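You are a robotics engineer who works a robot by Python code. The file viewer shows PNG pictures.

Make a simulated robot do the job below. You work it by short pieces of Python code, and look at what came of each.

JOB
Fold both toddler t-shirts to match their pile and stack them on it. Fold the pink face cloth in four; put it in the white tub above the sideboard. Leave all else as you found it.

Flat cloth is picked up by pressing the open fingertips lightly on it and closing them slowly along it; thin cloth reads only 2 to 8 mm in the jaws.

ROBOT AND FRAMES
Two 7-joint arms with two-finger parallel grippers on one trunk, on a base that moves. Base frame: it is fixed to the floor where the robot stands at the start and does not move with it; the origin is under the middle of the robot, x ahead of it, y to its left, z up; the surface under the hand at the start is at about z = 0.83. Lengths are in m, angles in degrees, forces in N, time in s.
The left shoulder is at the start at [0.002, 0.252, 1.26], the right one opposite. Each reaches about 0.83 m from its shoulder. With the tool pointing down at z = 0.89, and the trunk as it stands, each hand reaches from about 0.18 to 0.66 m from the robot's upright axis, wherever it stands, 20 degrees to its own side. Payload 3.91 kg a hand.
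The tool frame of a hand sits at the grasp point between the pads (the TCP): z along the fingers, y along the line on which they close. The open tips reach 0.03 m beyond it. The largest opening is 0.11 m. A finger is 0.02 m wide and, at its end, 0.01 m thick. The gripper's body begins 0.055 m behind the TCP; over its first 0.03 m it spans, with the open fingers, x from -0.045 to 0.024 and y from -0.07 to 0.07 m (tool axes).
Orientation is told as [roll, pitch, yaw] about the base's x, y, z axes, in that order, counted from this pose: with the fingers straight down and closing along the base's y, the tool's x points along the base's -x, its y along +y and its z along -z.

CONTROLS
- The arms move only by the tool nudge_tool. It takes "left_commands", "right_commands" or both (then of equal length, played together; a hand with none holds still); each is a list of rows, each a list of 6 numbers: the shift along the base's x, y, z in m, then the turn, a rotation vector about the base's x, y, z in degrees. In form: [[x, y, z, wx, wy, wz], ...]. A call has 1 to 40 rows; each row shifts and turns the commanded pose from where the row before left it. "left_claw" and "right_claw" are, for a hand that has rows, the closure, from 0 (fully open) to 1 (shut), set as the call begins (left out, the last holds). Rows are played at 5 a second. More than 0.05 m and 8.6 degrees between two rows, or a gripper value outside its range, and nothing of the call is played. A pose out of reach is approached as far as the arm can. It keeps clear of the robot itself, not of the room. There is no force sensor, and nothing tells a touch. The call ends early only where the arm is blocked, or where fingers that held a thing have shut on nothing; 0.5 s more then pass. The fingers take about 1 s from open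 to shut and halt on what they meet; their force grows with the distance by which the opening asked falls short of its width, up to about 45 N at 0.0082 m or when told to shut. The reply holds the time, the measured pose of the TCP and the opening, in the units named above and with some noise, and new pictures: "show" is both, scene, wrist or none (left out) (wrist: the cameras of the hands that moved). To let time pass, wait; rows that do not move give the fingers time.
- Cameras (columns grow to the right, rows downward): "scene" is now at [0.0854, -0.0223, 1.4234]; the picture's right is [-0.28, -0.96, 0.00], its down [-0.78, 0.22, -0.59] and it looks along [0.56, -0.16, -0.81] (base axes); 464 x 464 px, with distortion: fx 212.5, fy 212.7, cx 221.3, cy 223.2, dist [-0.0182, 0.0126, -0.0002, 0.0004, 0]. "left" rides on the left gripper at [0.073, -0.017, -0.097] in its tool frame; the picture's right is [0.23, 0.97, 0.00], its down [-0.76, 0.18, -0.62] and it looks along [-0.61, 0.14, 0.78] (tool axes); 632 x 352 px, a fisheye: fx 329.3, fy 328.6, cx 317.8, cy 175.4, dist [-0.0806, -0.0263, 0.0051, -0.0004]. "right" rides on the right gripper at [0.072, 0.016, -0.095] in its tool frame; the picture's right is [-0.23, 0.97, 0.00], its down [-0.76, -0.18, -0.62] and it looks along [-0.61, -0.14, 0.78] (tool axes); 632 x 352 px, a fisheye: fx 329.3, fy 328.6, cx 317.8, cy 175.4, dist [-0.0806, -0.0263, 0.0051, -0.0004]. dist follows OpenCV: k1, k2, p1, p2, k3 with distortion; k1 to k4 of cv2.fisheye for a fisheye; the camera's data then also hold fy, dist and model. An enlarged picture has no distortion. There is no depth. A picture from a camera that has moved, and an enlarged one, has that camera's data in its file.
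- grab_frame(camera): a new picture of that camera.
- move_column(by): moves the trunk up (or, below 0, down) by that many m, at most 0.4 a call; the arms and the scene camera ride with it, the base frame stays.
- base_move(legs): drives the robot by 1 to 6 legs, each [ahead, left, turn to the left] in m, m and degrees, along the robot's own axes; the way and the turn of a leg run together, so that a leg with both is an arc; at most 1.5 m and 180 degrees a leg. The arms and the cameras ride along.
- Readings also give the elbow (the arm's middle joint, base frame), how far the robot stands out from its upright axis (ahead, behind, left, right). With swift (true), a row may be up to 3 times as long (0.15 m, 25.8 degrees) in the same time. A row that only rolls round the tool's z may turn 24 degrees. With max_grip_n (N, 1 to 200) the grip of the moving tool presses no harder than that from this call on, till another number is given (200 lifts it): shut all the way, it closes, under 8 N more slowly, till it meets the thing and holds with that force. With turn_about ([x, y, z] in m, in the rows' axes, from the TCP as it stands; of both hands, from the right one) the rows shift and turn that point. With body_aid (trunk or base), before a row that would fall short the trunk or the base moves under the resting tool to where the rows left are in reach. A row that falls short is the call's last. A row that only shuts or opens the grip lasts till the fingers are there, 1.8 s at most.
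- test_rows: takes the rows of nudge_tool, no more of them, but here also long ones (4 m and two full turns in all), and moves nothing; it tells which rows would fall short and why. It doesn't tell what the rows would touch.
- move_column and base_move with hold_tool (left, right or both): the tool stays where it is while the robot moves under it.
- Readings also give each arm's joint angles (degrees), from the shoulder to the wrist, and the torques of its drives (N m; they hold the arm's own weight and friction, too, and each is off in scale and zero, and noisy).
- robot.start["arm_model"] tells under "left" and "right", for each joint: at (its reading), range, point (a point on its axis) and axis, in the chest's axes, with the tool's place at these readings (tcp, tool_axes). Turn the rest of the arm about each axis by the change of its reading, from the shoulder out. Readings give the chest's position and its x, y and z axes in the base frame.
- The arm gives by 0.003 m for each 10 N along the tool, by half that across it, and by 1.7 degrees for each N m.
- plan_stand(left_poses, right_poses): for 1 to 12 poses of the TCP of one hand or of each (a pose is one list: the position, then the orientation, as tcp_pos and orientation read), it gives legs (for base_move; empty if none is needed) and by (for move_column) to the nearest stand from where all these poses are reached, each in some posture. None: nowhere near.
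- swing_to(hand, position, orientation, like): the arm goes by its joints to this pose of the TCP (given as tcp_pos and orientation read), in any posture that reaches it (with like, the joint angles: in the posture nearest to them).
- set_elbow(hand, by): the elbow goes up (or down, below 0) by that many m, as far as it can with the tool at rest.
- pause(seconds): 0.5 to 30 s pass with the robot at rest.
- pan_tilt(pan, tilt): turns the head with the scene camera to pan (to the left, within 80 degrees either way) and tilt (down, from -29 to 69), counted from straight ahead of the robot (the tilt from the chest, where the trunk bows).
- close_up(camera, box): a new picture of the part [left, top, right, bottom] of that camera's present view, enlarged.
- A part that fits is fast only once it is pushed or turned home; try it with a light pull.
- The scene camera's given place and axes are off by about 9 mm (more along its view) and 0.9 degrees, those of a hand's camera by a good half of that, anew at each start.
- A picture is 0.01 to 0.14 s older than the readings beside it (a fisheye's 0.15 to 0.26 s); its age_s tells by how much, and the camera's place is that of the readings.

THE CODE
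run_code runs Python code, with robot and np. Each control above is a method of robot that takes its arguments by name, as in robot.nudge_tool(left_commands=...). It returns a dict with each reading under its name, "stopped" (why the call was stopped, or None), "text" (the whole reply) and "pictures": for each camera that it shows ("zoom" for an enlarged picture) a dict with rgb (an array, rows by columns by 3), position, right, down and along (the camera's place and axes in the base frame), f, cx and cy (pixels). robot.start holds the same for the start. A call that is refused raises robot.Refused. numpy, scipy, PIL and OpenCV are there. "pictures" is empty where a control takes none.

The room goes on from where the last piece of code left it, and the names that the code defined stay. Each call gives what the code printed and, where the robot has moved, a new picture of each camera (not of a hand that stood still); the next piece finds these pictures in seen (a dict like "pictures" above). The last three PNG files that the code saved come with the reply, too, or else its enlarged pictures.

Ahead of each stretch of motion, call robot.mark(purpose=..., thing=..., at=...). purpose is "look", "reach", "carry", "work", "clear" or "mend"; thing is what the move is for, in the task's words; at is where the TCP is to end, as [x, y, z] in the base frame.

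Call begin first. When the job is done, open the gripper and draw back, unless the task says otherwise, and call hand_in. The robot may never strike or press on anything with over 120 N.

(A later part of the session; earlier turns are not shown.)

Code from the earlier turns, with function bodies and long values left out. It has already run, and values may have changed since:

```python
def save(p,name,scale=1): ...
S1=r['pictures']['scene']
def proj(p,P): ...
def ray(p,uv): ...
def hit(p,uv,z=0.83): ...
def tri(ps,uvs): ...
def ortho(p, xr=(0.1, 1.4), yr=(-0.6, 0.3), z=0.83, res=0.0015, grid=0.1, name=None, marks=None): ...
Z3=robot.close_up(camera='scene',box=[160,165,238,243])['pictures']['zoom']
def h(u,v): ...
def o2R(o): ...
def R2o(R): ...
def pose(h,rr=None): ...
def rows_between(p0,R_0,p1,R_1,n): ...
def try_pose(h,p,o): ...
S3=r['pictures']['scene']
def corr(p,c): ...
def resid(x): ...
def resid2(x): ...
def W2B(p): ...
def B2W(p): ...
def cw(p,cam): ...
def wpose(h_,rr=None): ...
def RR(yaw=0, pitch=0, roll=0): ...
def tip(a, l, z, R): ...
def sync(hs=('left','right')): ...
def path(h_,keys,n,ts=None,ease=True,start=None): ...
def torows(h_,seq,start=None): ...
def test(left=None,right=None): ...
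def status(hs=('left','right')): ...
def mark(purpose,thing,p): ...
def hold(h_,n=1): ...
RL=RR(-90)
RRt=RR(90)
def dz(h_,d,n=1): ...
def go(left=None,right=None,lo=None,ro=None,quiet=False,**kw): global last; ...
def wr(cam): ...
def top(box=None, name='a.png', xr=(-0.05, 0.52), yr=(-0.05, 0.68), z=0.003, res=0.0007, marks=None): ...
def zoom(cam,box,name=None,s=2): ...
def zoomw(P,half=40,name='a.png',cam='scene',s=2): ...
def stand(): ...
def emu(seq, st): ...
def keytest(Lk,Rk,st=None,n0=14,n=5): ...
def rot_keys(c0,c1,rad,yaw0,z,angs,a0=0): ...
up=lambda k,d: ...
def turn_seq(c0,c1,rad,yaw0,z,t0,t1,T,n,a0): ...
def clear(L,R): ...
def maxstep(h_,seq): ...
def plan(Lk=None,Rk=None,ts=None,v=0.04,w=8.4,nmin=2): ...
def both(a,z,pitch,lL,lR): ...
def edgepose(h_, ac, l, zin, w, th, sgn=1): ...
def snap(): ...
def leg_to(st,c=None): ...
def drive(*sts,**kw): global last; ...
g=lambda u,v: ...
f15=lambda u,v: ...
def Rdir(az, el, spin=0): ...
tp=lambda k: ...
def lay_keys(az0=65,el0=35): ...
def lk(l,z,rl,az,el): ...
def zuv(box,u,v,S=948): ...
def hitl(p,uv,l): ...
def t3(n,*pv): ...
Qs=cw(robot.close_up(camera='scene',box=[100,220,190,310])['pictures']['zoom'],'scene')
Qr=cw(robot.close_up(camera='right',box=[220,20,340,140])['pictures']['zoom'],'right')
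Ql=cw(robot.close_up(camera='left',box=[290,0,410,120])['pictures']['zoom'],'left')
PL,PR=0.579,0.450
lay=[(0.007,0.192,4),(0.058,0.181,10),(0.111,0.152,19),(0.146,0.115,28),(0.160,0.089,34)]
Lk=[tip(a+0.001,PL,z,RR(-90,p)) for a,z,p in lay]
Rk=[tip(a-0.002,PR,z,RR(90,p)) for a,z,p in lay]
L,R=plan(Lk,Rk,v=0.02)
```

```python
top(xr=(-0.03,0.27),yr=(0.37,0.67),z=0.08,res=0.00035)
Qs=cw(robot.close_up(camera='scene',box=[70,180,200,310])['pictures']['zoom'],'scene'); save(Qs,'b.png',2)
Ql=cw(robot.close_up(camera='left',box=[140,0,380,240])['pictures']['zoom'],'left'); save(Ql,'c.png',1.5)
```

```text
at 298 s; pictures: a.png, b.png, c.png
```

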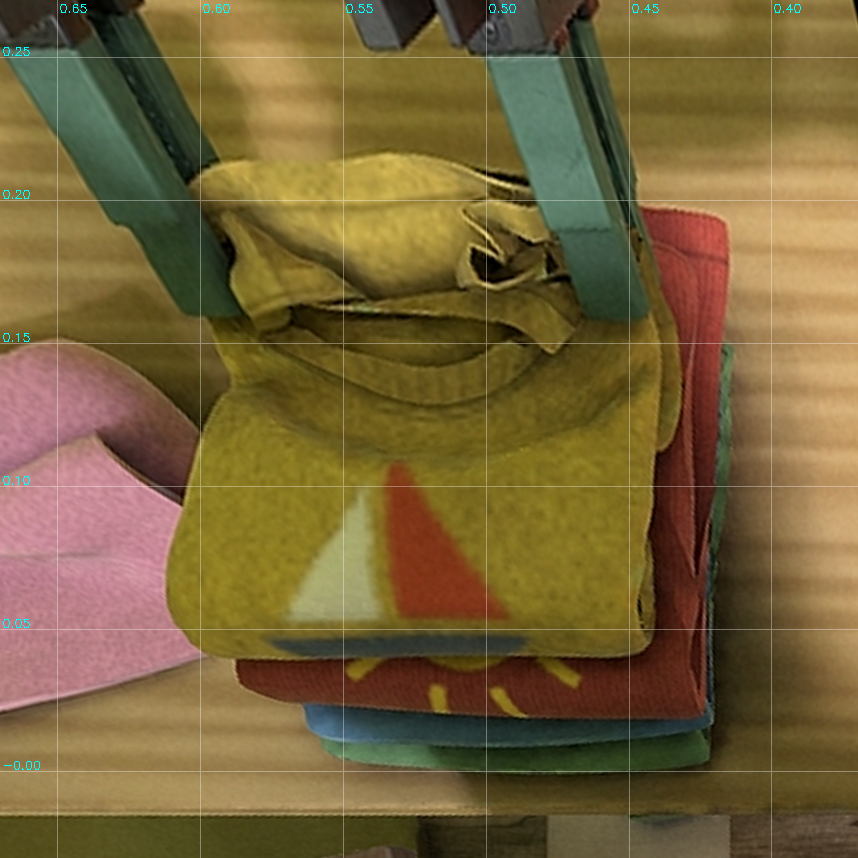

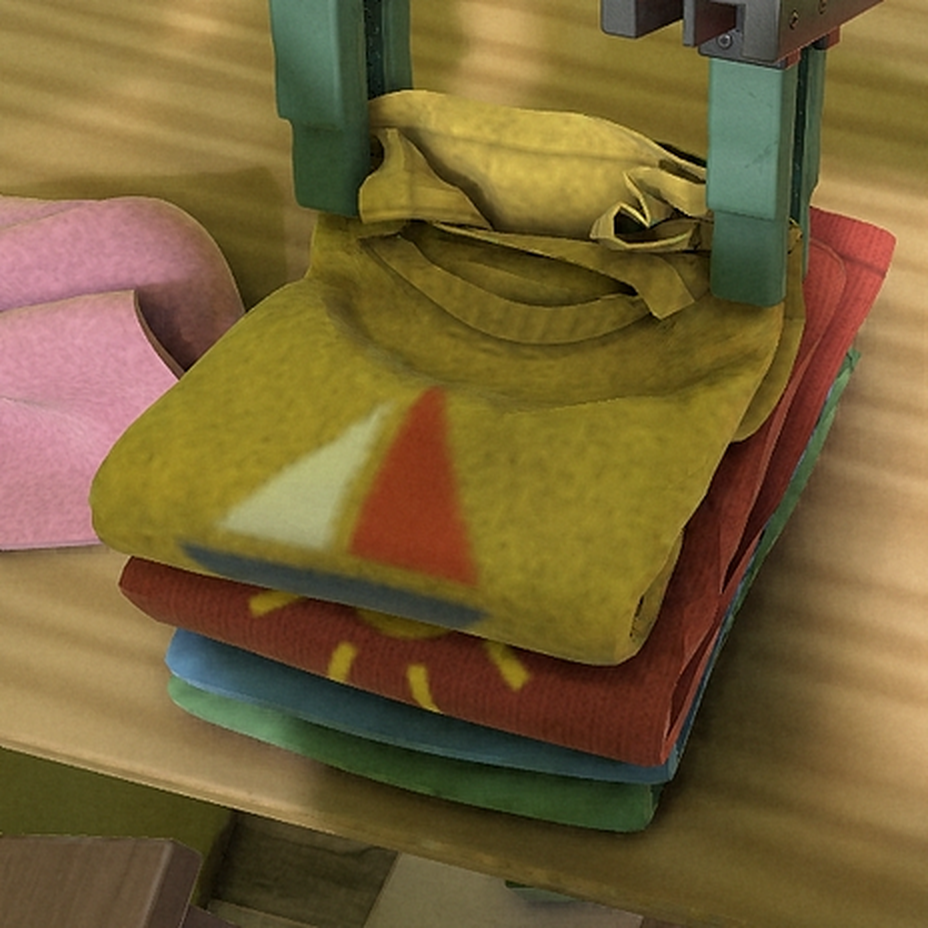

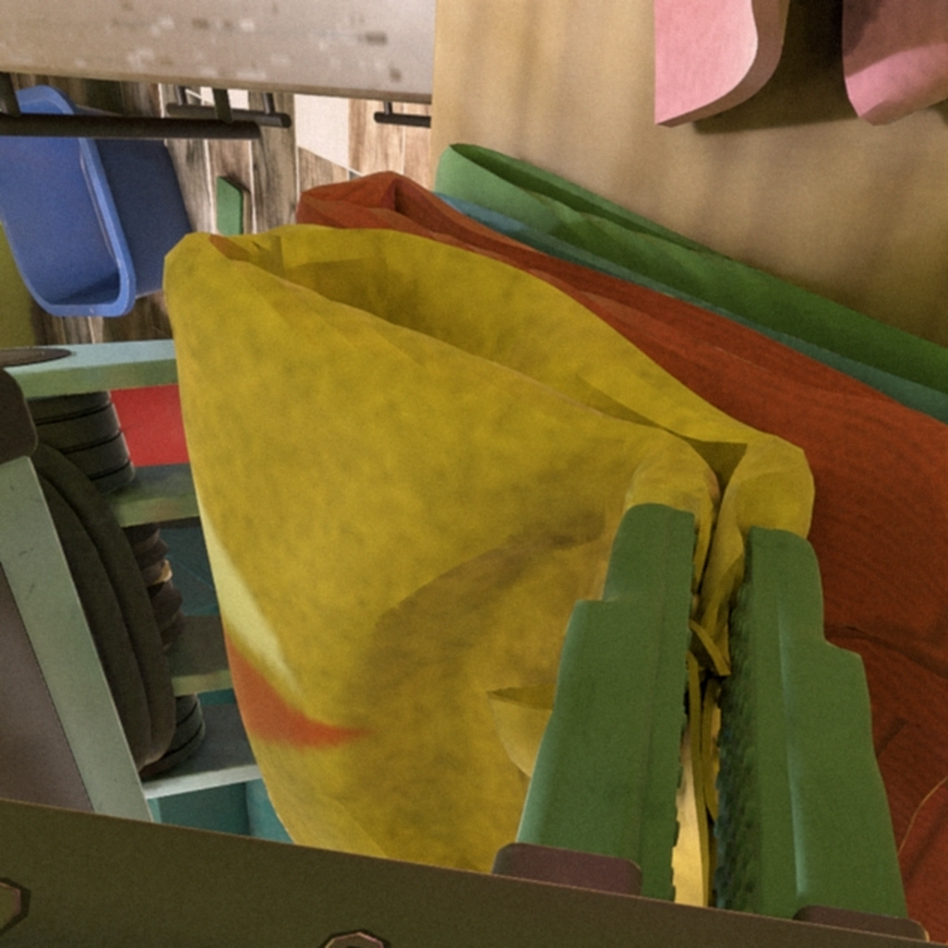

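```python
mark('clear','yellow t-shirt',tip(0.256,PL,0.14,RL))
go(hold('left',2),hold('right',2),lo=0.028,ro=0.028,quiet=True)
lay=[(0.176,0.087,26),(0.201,0.084,15),(0.232,0.086,6),(0.256,0.14,0)]
Lk=[tip(a+0.001,PL,z,RR(-90,p)) for a,z,p in lay]; Rk=[tip(a-0.001,PR,z,RR(90,p)) for a,z,p in lay]
L,R=plan(Lk,Rk,v=0.02); print(len(L)); test(L,R); clear(L,R)
go(L,R)
top(xr=(-0.03,0.27),yr=(0.37,0.67),z=0.08,res=0.00035)
Qs=cw(robot.close_up(camera='scene',box=[70,170,210,310])['pictures']['zoom'],'scene'); save(Qs,'b.png',2)
```

```text
10
max step [(np.float64(0.019), np.float64(5.2)), (np.float64(0.019), np.float64(5.2))] every row is in reach
min hand distance 0.129, nearest to wall a=0.327
t 301.2
left tip [0.2569 0.5789 0.1399] err mm [-0.1 -0.  -0.1] rot 0.2 open 0.0279 tq [20.51, 0.07, 7.79, -2.72, 0.03, 0.1, 0.02] elb [-0.01  0.74  0.37]
right tip [0.2549 0.4498 0.1397] err mm [-0.  -0.4 -0.3] rot 0.4 open 0.0279 tq [20.95, -0.89, 7.93, 0.45, -0.06, -0.49, -0.15] elb [0.18 0.15 0.35]
at 301 s; pictures: scene, right, left, a.png, b.png
```

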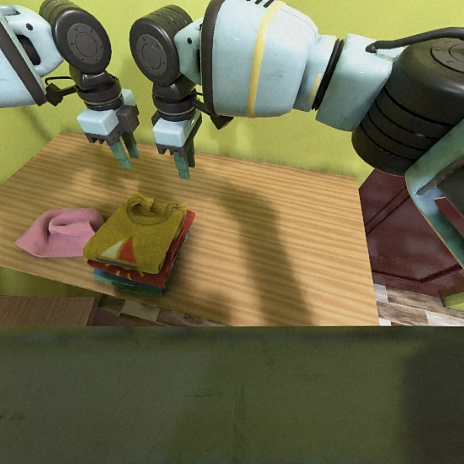

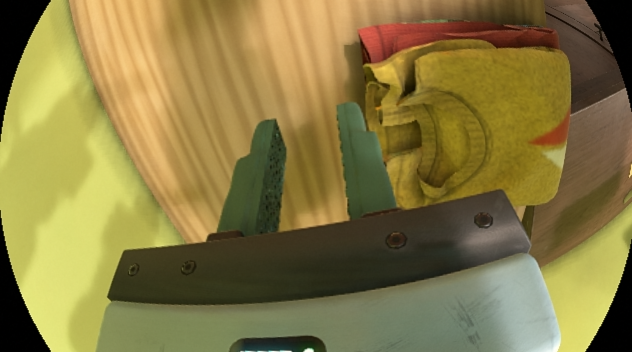

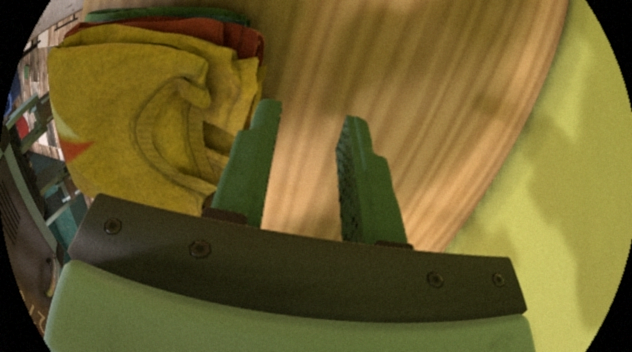

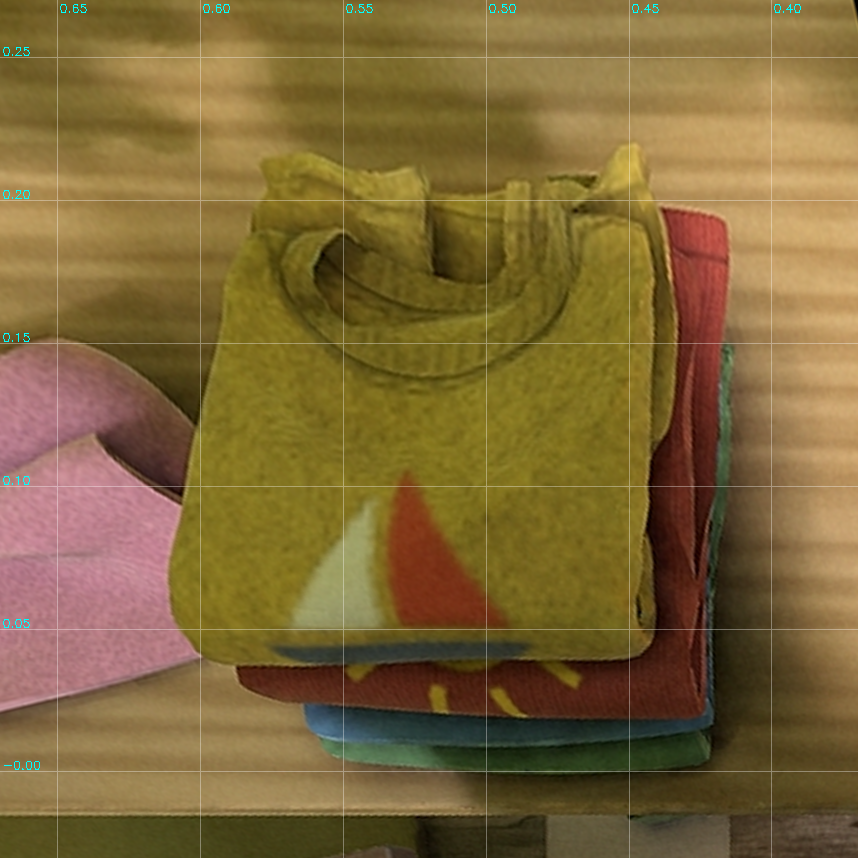

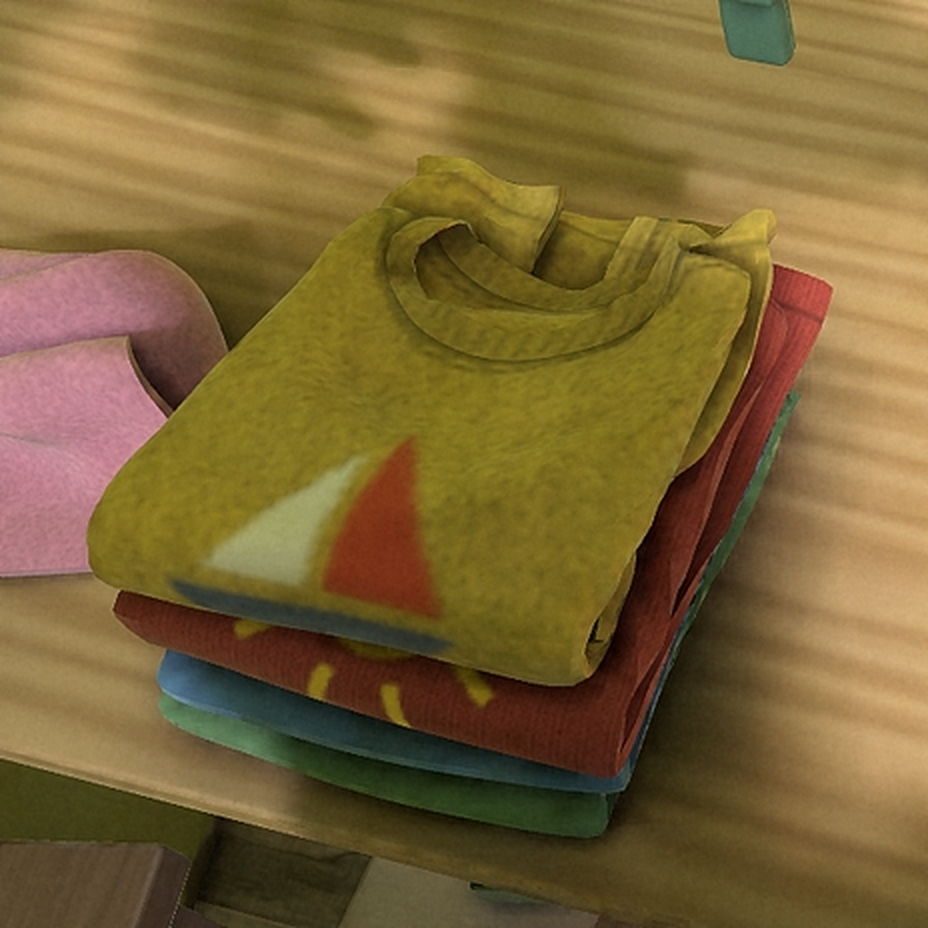

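```python
Ql=cw(robot.close_up(camera='left',box=[30,0,290,240])['pictures']['zoom'],'left'); save(Ql,'a.png',1.5)
Qr=cw(robot.close_up(camera='right',box=[340,0,590,240])['pictures']['zoom'],'right'); save(Qr,'b.png',1.5)
```

```text
at 301 s; pictures: a.png, b.png
```

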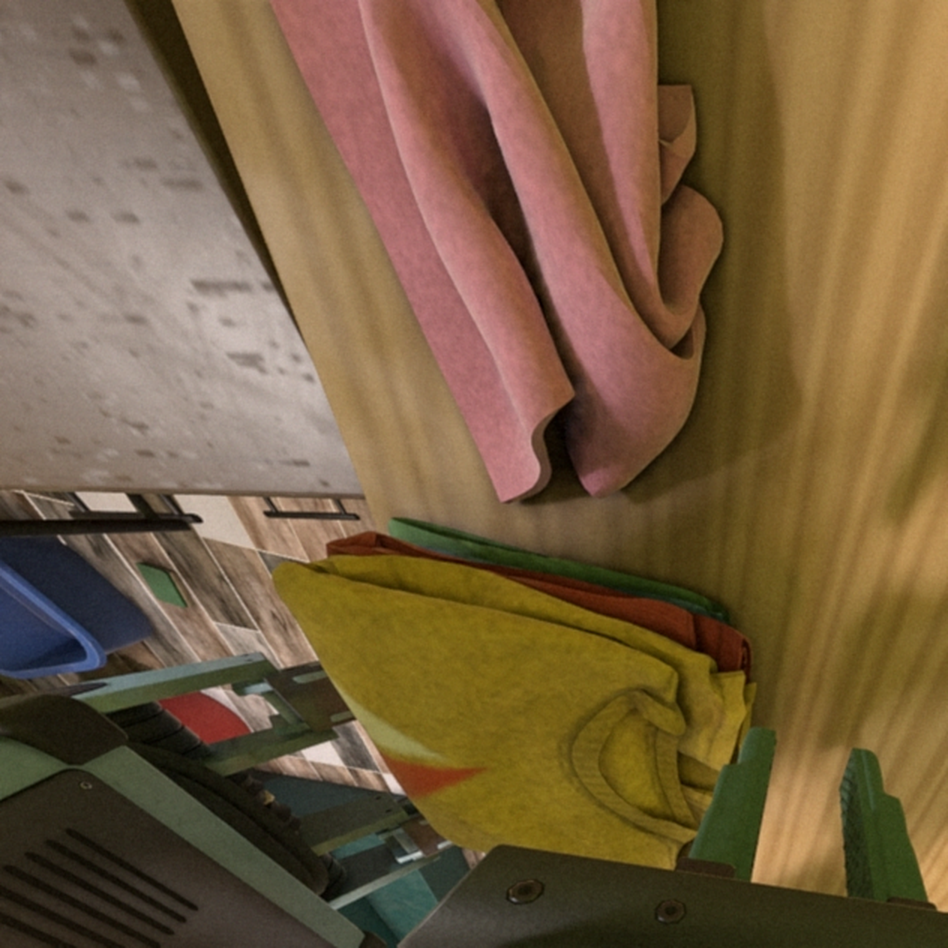

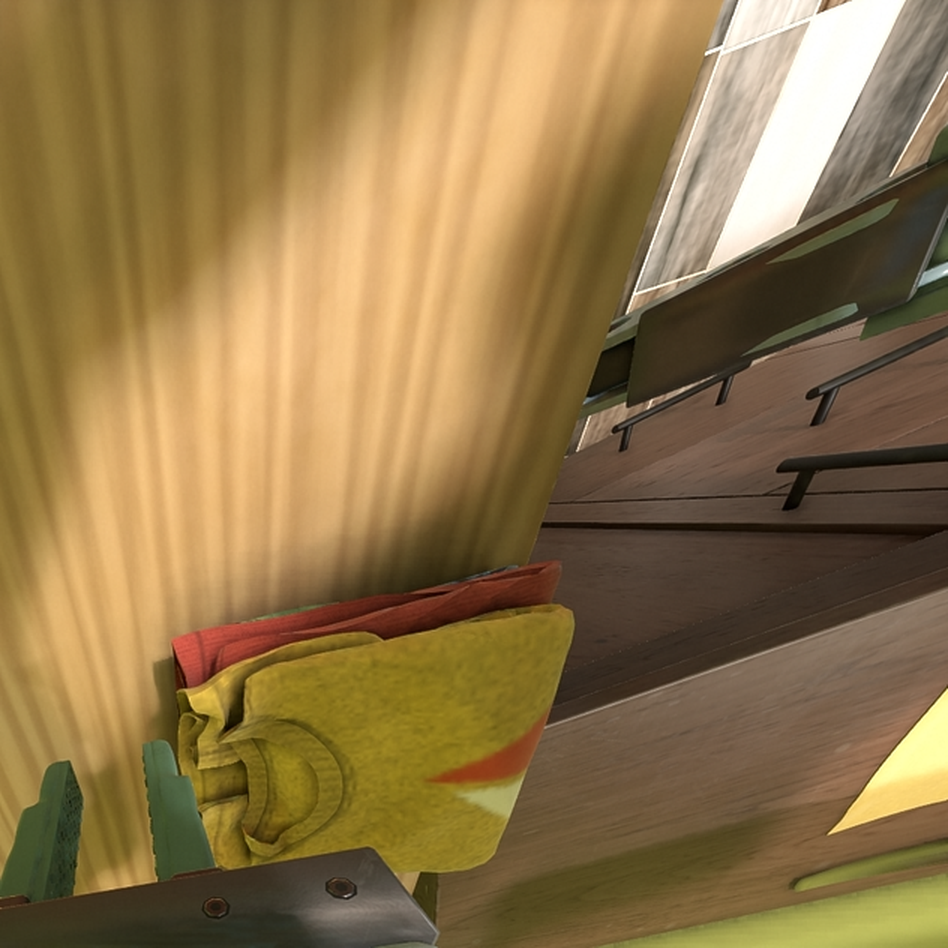

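```python
print('sail top',tri([Qs,Ql,Qr],[h(413,438),f15(487,769),f15(428,781)]))
print('collar bottom',tri([Qs,Ql,Qr],[h(510,362),f15(573,760),f15(343,780)]))
print('left fold corner',tri([Qs,Ql],[h(92,560),f15(273,575)]))
print('right fold corner',tri([Qs,Qr],[h(585,678),f15(562,606)]))
print('hem right',tri([Qs,Qr],[h(772,212),f15(178,692)]))
print('hem left',tri([Qs,Ql],[h(418,158),f15(745,672)]))
K1=cw(robot.close_up(camera='scene',box=[5,180,115,290])['pictures']['zoom'],'scene'); save(K1,'a.png',2)
K2=cw(robot.close_up(camera='left',box=[40,0,260,40])['pictures']['zoom'],'left'); save(K2,'b.png',1.5)
```

```text
sail top (array([0.0986, 0.5148, 0.1006]), [0.0028, 0.0034, 0.0021])
collar bottom (array([0.1359, 0.5135, 0.0837]), [0.0057, 0.0023, 0.0043])
left fold corner (array([0.0404, 0.5867, 0.0948]), [0.0025, 0.0025])
right fold corner (array([0.0449, 0.4467, 0.0774]), [0.0023, 0.0023])
hem right (array([0.2202, 0.4469, 0.0783]), [0.0003, 0.0003])
hem left (array([0.22  , 0.5834, 0.0726]), [0.0024, 0.0024])
at 301 s; pictures: a.png, b.png
```

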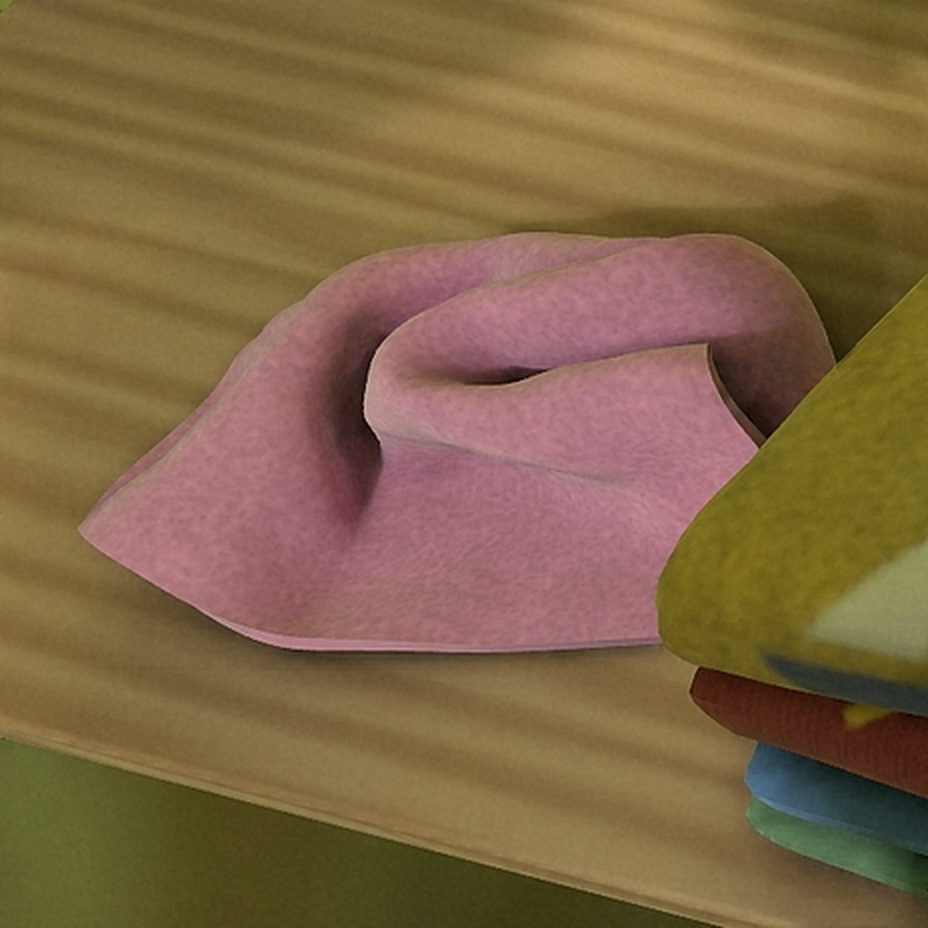

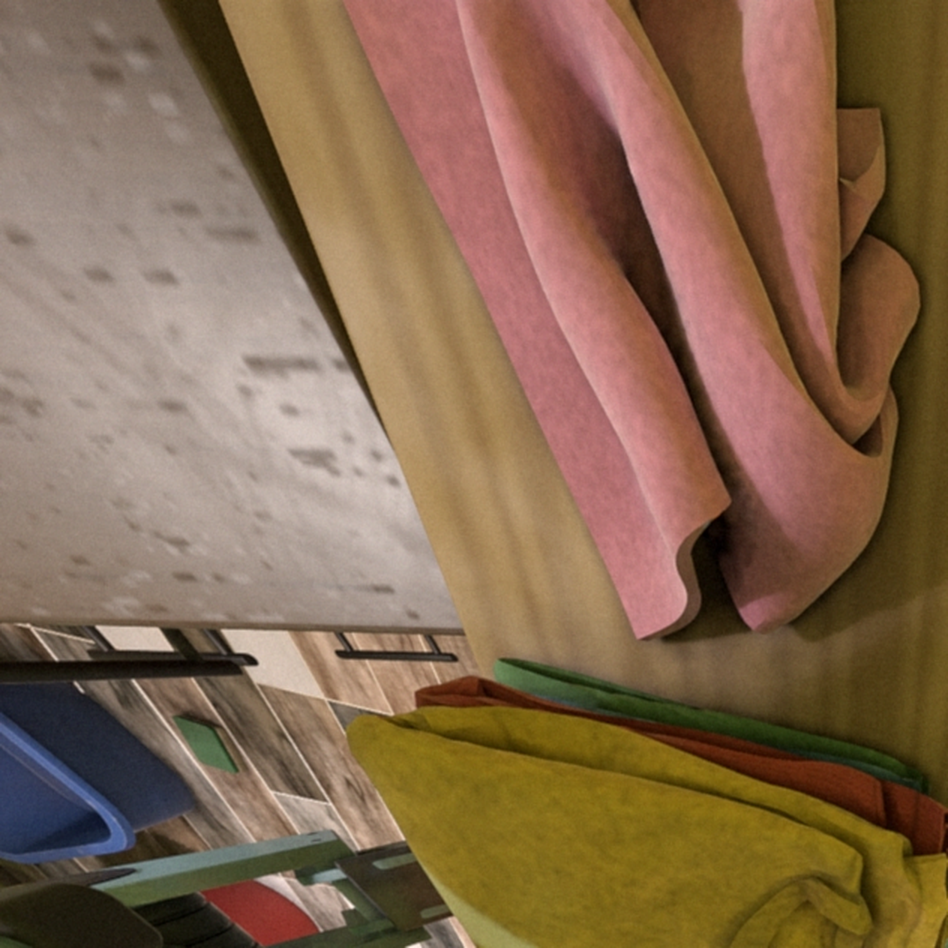

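```python
robot.mark(purpose='look',thing='pink face cloth and white tub',at=[float(x) for x in W2B(np.array([0.257,0.579,0.17]))])
last=robot.pan_tilt(pan=62,tilt=22); sync()
T1=cw(last['pictures']['scene'],'scene'); save(T1,'a.png',2)
print(last['text'][:1500])
```

```text
time: 302.9
left_tcp_pos: [0.9242, -0.0735, 1.001]
left_orientation: [-0.1, -0.1, -172.3]
left_opening: 0.0279
left_joint angles: [125.7, 34.0, -99.6, 85.6, 99.1, -87.0, -53.0]
left_joint torques: [20.8, 0.22, 7.7, -2.53, -0.03, 0.15, -0.04]
left_elbow: [1.0491, 0.2089, 1.202]
right_tcp_pos: [0.7958, -0.0887, 1.0008]
right_orientation: [0.2, -0.3, 7.4]
right_opening: 0.0279
right_joint angles: [119.8, -3.1, -90.2, 64.6, 94.6, -91.4, -8.4]
right_joint torques: [20.32, -0.83, 8.31, -0.34, 0.04, -0.41, -0.23]
right_elbow: [0.489, -0.0542, 1.1801]
trunk travel left (down, up): [-0.415, 0.099]
robot x, y, heading: [0.5394, 0.384, -68.7]
stands out: [0.62, 0.28, 0.49, 0.31]
chest position: [0.5523, 0.3438, 1.1619]
chest axes: [[0.3288, -0.8433, -0.4252], [0.9317, 0.3633, 0.0], [0.1545, -0.3961, 0.9051]]
head pan, tilt: [62.0, 21.9]
at 303 s; pictures: scene, a.png
```

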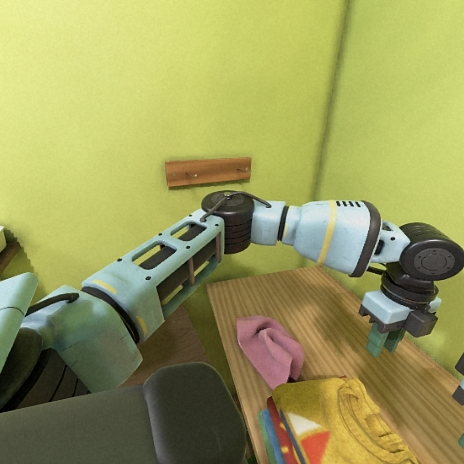

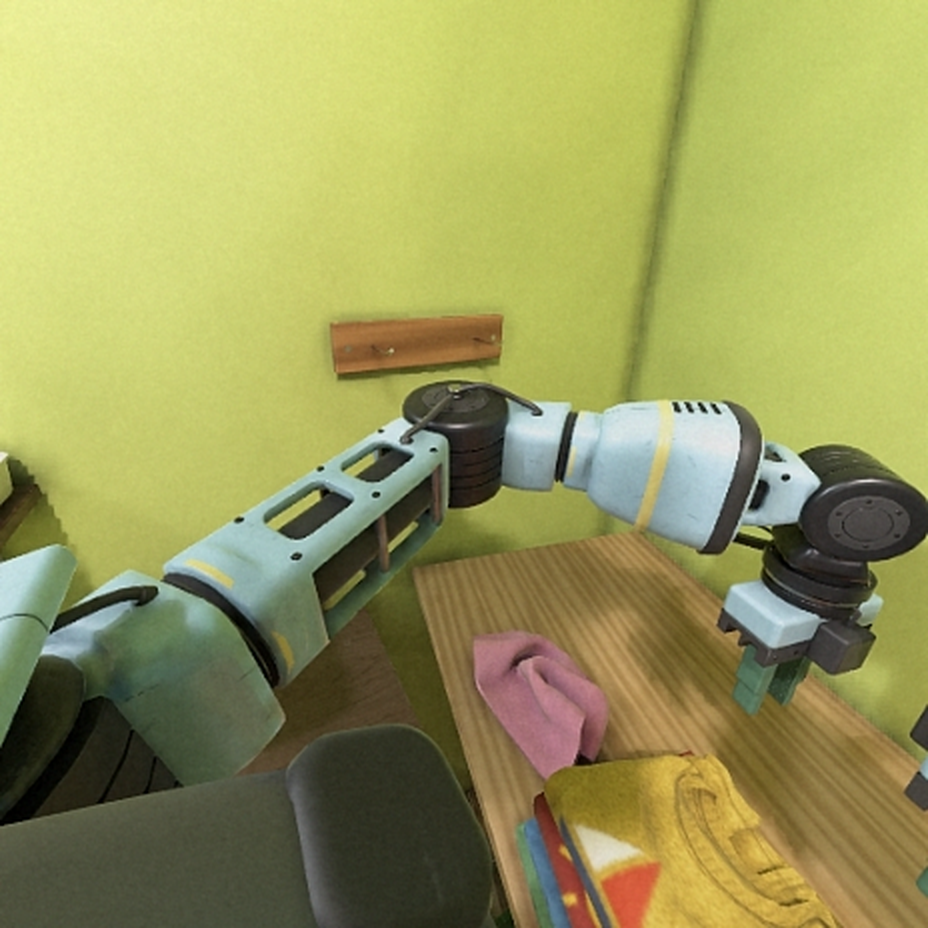

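```python
K3=cw(robot.close_up(camera='scene',box=[225,305,315,395])['pictures']['zoom'],'scene'); save(K3,'a.png',2)
K4=cw(robot.close_up(camera='left',box=[60,0,330,20])['pictures']['zoom'],'left'); save(K4,'b.png',1.5)
print('left corner', tri([K1,T1],[h(80,528),h(473,637)]))
print('right corner', hit(K2,f15(640,638),0.003), hit(K2,f15(755,630),0.003), hit(K2,f15(878,108),0.003), hit(K2,f15(345,0),0.003))
print('left corner z', [hit(K1,h(80,528),z) for z in (0.003,0.02,0.04)], hit(K1,h(280,648),0.003), hit(K1,h(660,642),0.003))
```

```text
left corner (array([0.0551, 0.8472, 0.0023]), [0.0008, 0.0008])
right corner [[0.0787 0.617  0.003 ]] [[0.126  0.6308 0.003 ]] [[0.1734 0.7547 0.003 ]] [[0.04   0.7374 0.003 ]]
left corner z [array([[0.0541, 0.8458, 0.003 ]]), array([[0.0497, 0.8255, 0.02  ]]), array([[0.0444, 0.8016, 0.04  ]])] [[0.0351 0.7628 0.003 ]] [[0.0618 0.6606 0.003 ]]
at 303 s; pictures: a.png, b.png
```

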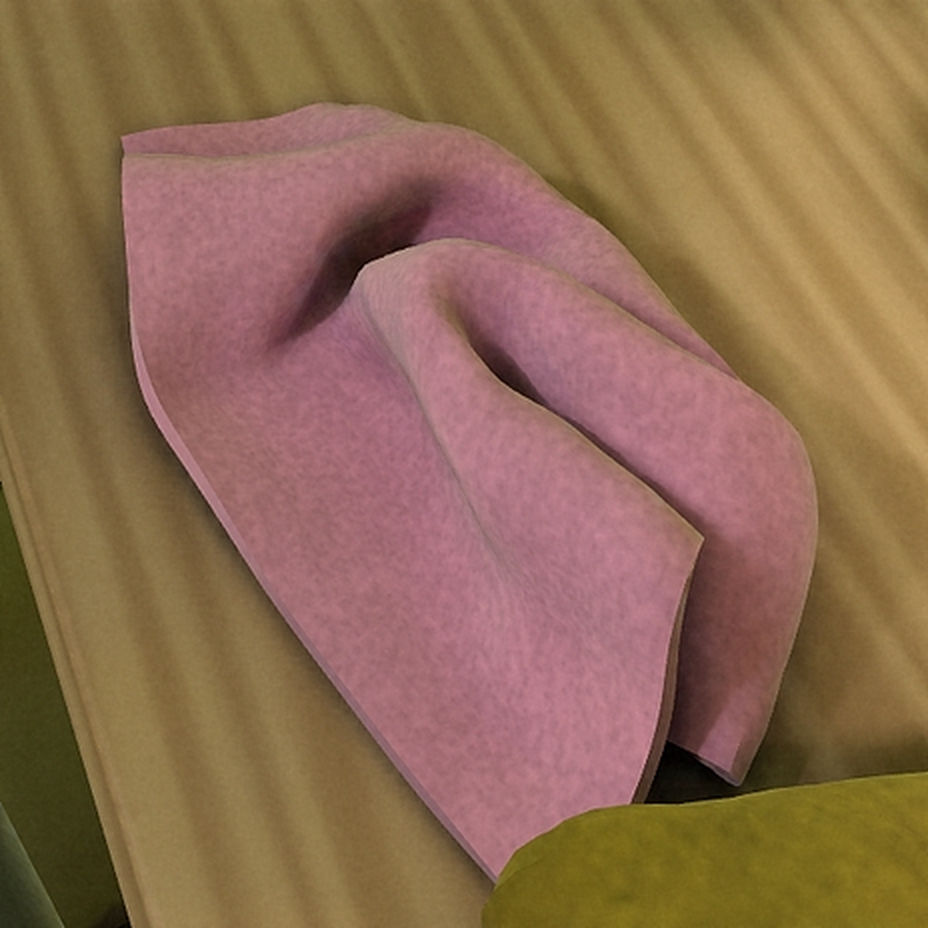

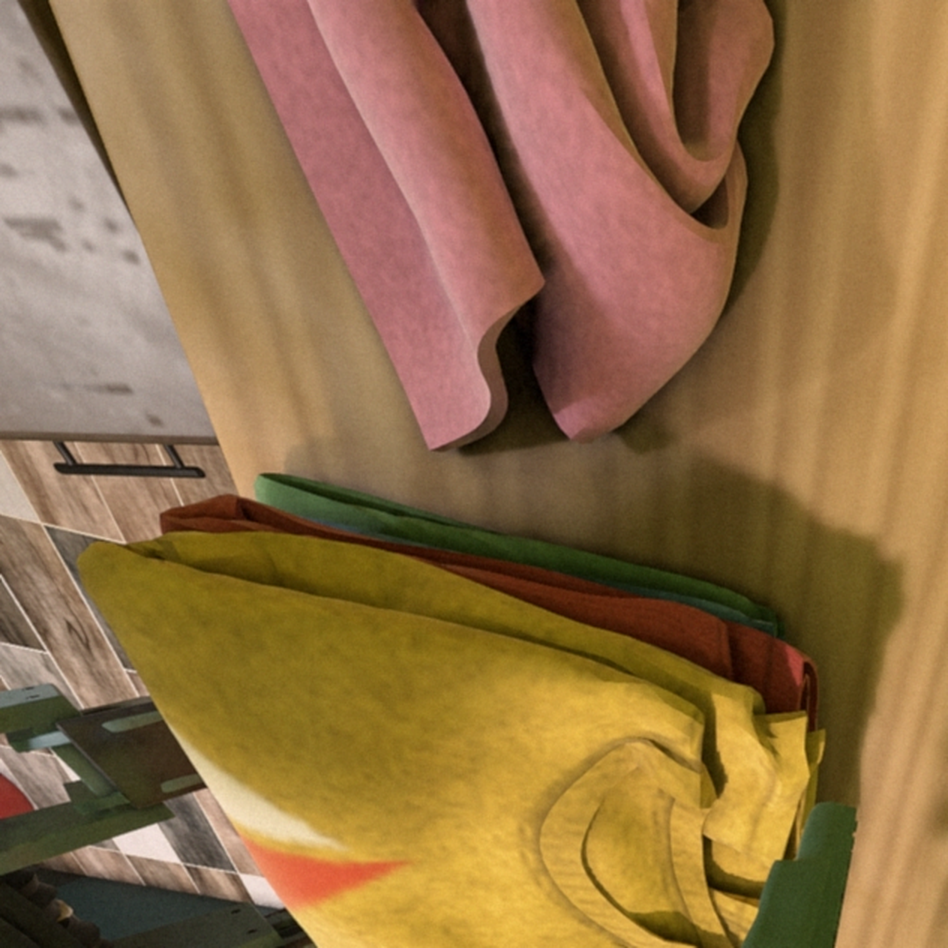

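```python
for n in ['Z3','S1','S3','S2','Z1','Z2']:
    if n in globals():
        P=globals()[n]
        if isinstance(P,dict): print(n,np.round(P['position'],3),np.round(P['along'],2),P['f'],P['rgb'].shape)
save(Z3,'a.png',2); save(S1,'b.png',2); save(S3,'c.png',2)
```

```text
Z3 [0.099 0.053 1.48 ] [ 0.81  0.47 -0.34] 1261.0 (464, 464, 3)
S1 [0.099 0.053 1.48 ] [ 0.81  0.47 -0.34] 212.5 (464, 464, 3)
S3 [0.109 0.    1.46 ] [ 0.86  0.   -0.52] 212.5 (464, 464, 3)
S2 [ 0.074 -0.078  1.466] [ 0.57 -0.68 -0.47] 212.5 (464, 464, 3)
Z1 [ 0.085 -0.022  1.423] [ 0.56 -0.16 -0.81] 1251.5 (464, 464, 3)
Z2 [ 0.085 -0.022  1.423] [ 0.56 -0.16 -0.81] 1256.9 (464, 464, 3)
at 303 s; pictures: a.png, b.png, c.png
```

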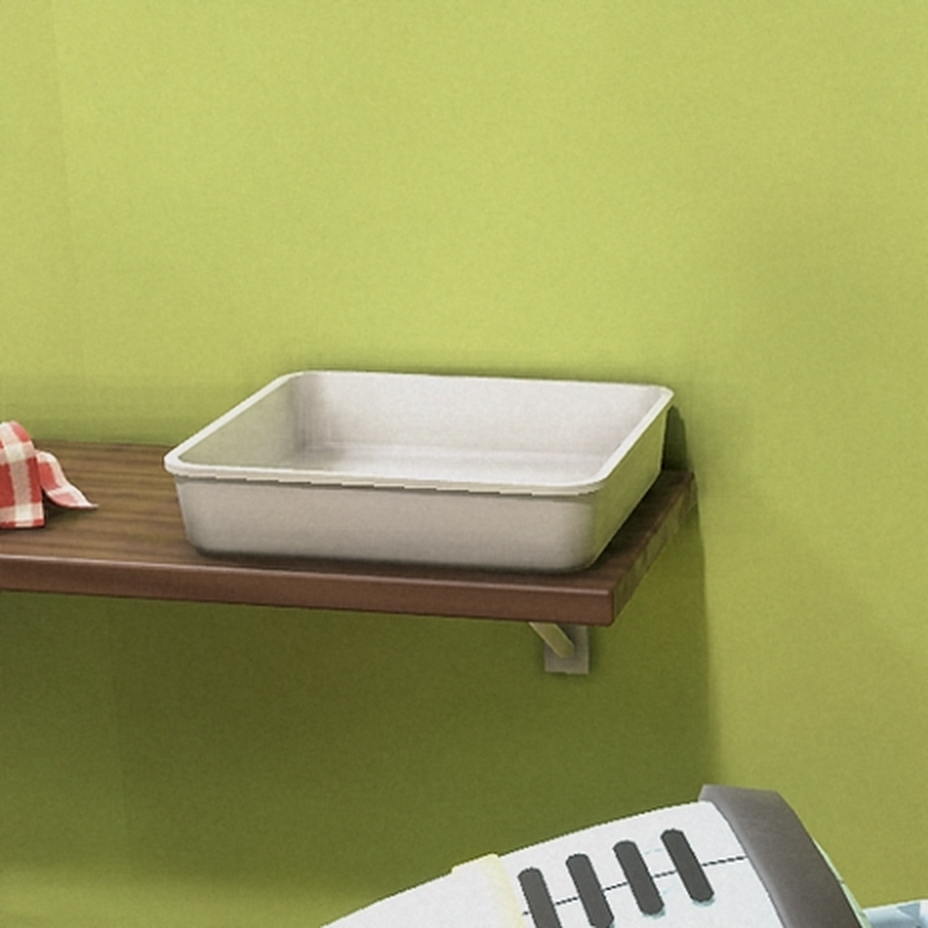

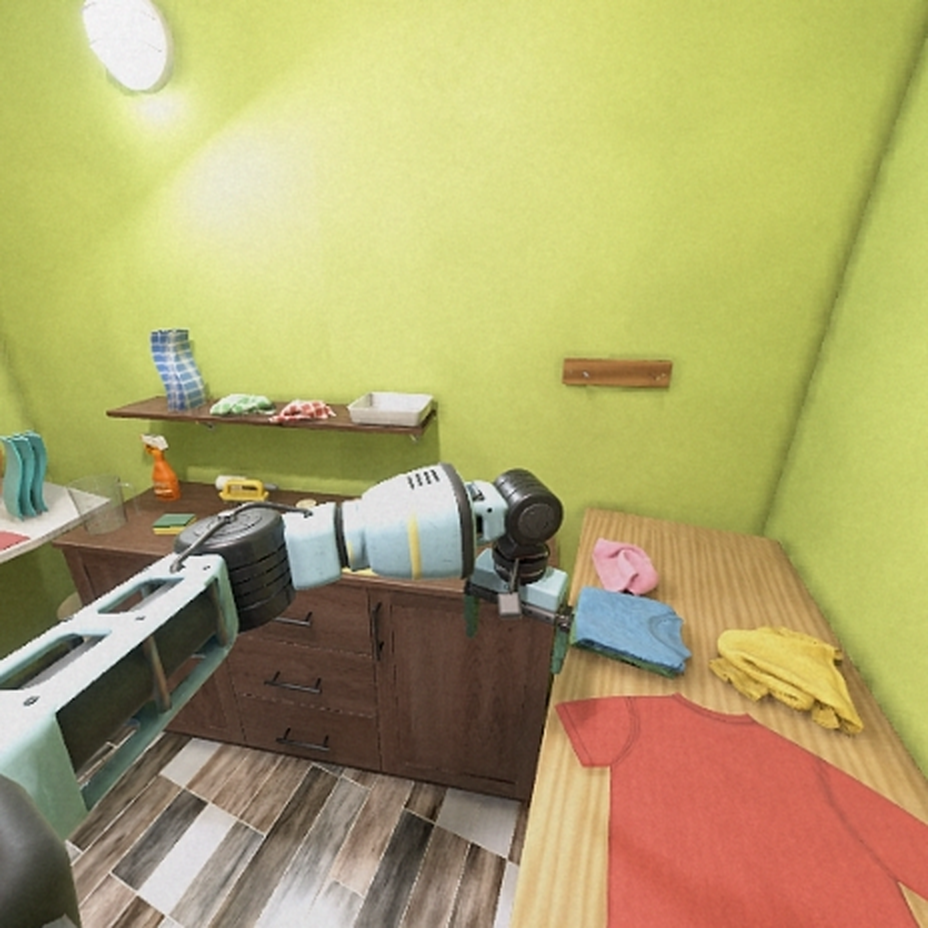

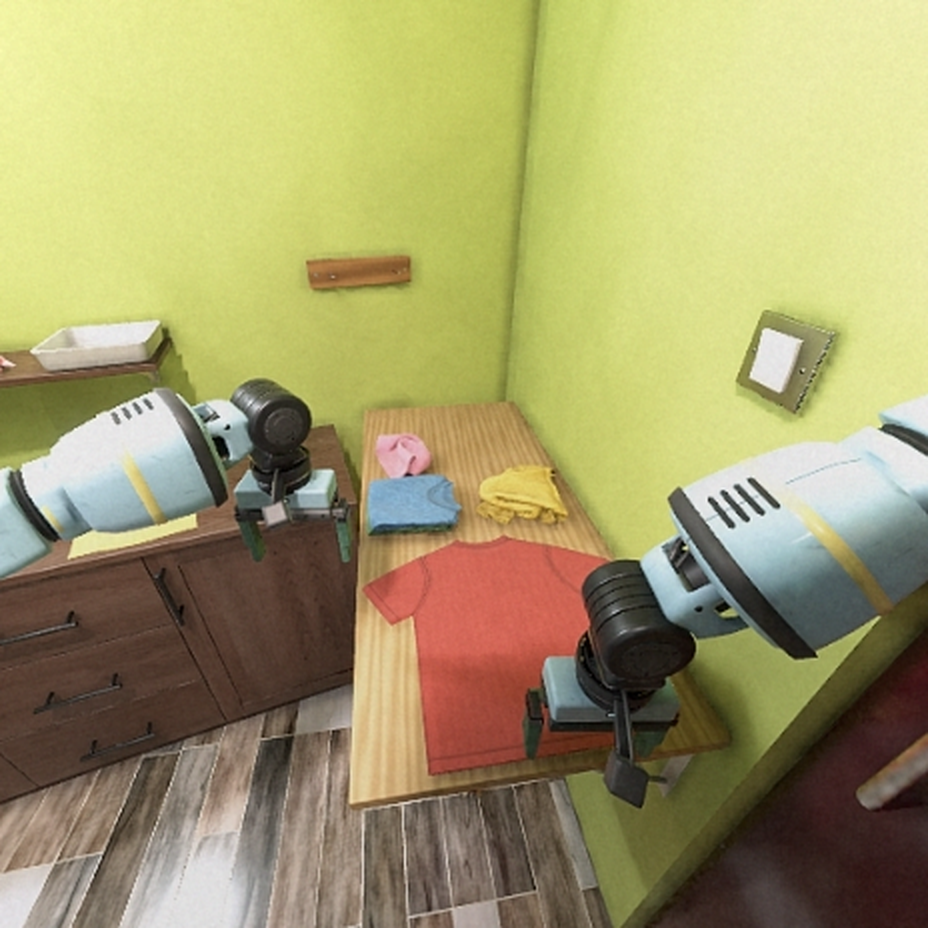

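```python
K5=cw(robot.close_up(camera='scene',box=[0,205,80,285])['pictures']['zoom'],'scene'); save(K5,'a.png',2)
Z3w=cw(Z3,'scene'); S1w=cw(S1,'scene'); S3w=cw(S3,'scene')
print('shelf back right', tri([Z3w,T1],[h(694,474),h(39,486)]))
print('rail left low', tri([S3w,T1],[h(311,290),h(337,374)]), 'rail right low', tri([S3w,T1],[h(411,280),h(501,357)]))
print('tub back right', tri([Z3w,T1],[h(672,390),h(7,454)]))
```

```text
shelf back right (array([-0.4649,  0.938 ,  0.2856]), [0.0005, 0.0005])
rail left low (array([-0.1081,  1.0046,  0.3828]), [0.0017, 0.0017]) rail right low (array([0.1635, 1.0578, 0.3883]), [0.0019, 0.0019])
tub back right (array([-0.4692,  0.9197,  0.3344]), [0.0004, 0.0004])
at 303 s; pictures: a.png
```

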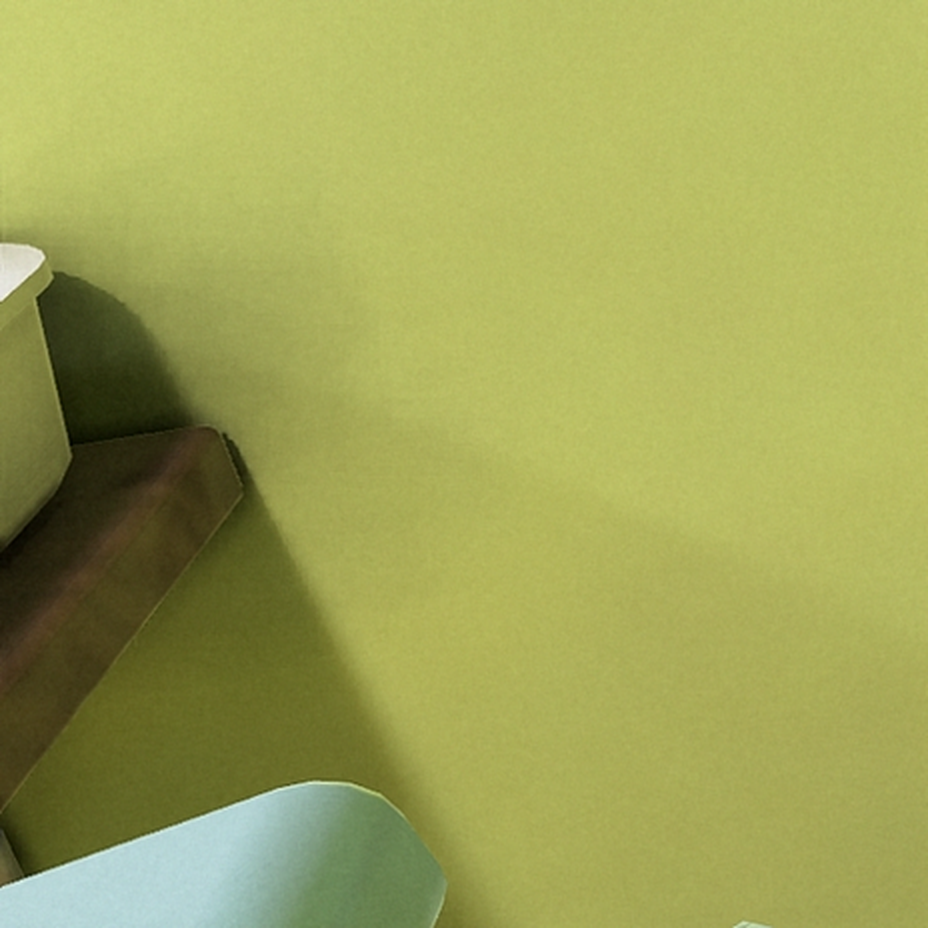

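```python
for n,uv in [('back left',(292,374)),('front left',(166,463)),('front right',(600,490)),('back right',(672,390))]:
    print('tub',n,hit(Z3w,h(*uv),0.3344))
print('shelf front right',hit(Z3w,h(612,592),0.2856))
Lk=[tip(0.19,0.70,0.14,RL),tip(0.085,0.815,0.10,RL),tip(0.068,0.83,0.06,RL)]
Rk=[tip(0.24,0.30,0.15,RRt),tip(0.19,0.10,0.15,RRt),tip(0.17,0.03,0.15,RRt)]
L,R=plan(Lk,Rk,v=0.04); print(len(L)); test(L,R); clear(L,R)
keytest([tip(0.068,0.83,0.003,RL),tip(0.12,0.80,0.34,RL),tip(0.33,0.65,0.35,RL),tip(0.33,0.40,0.35,RL),tip(0.30,0.2,0.33,RL)],None,stand())
keytest([tip(0.068,0.83,0.003,RL),tip(0.08,0.80,0.44,RR(-90,-15)),tip(0.12,0.52,0.45,RR(-90,-20)),tip(0.28,0.2,0.33,RL)],None,stand())
```

```text
tub back left [[-0.6625  0.8753  0.3344]]
tub front left [[-0.6253  0.7065  0.3344]]
tub front right [[-0.4261  0.7412  0.3344]]
tub back right [[-0.4685  0.9183  0.3344]]
shelf front right [[-0.4246  0.7486  0.2856]]
14
max step [(np.float64(0.034), np.float64(0.0)), (np.float64(0.039), np.float64(0.1))] every row is in reach
min hand distance 0.163, nearest to wall a=0.324
[-0.25  0.26 13.7 ] left hand would fall short: row 29, 30, 31, 32, 33, 34 (row 29: the arm would meet the robot's body; short by 0.013 m and 0.0 degrees; no clear posture reaches the last pose from here; it does with the base 0.141 m ahead and -0.141 to the left; with body_aid the robot looks for a place from which the rows are in reach)
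[-0.25  0.26 13.7 ] left hand would fall short: row 27, 28, 29 (row 27: the arm would meet the other arm; short by 0.073 m and 4.0 degrees; no clear posture reaches the last pose from here; it does with the base 0.141 m ahead and -0.141 to the left; with body_aid the robot looks for a place from which the rows are in reach)
at 303 s; pictures: scene
```

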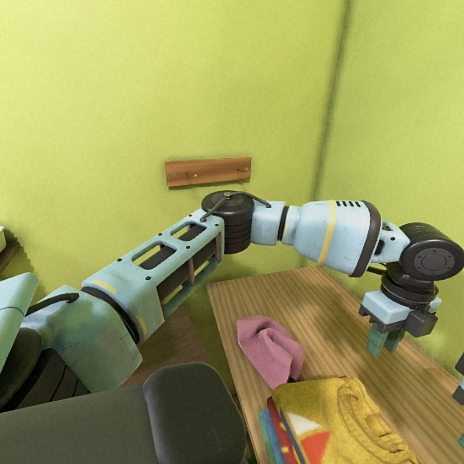

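```python
mark('reach','pink face cloth',tip(0.068,0.83,0.003,RL))
go(L,R,lo=0.05,ro=0.045)
K6=cw(robot.close_up(camera='left',box=[170,0,470,280])['pictures']['zoom'],'left'); save(K6,'a.png',1.5)
K7=cw(robot.close_up(camera='scene',box=[205,285,315,395])['pictures']['zoom'],'scene'); save(K7,'b.png',2)
```

```text
t 306.1
left tip [0.0681 0.8303 0.0606] err mm [0.1 0.4 0.6] rot 0.1 open 0.0498 tq [11.36, -1.19, 7.64, -1.11, -0.17, 0.12, 0.09] elb [-0.24  0.85  0.33]
right tip [0.1699 0.0302 0.1504] err mm [-0.3  0.4  0.4] rot 0.6 open 0.045 tq [9.97, -2.43, 7.65, -0.24, -0.01, -0.5, -0.16] elb [ 0.05 -0.25  0.34]
at 306 s; pictures: scene, right, left, a.png, b.png
```

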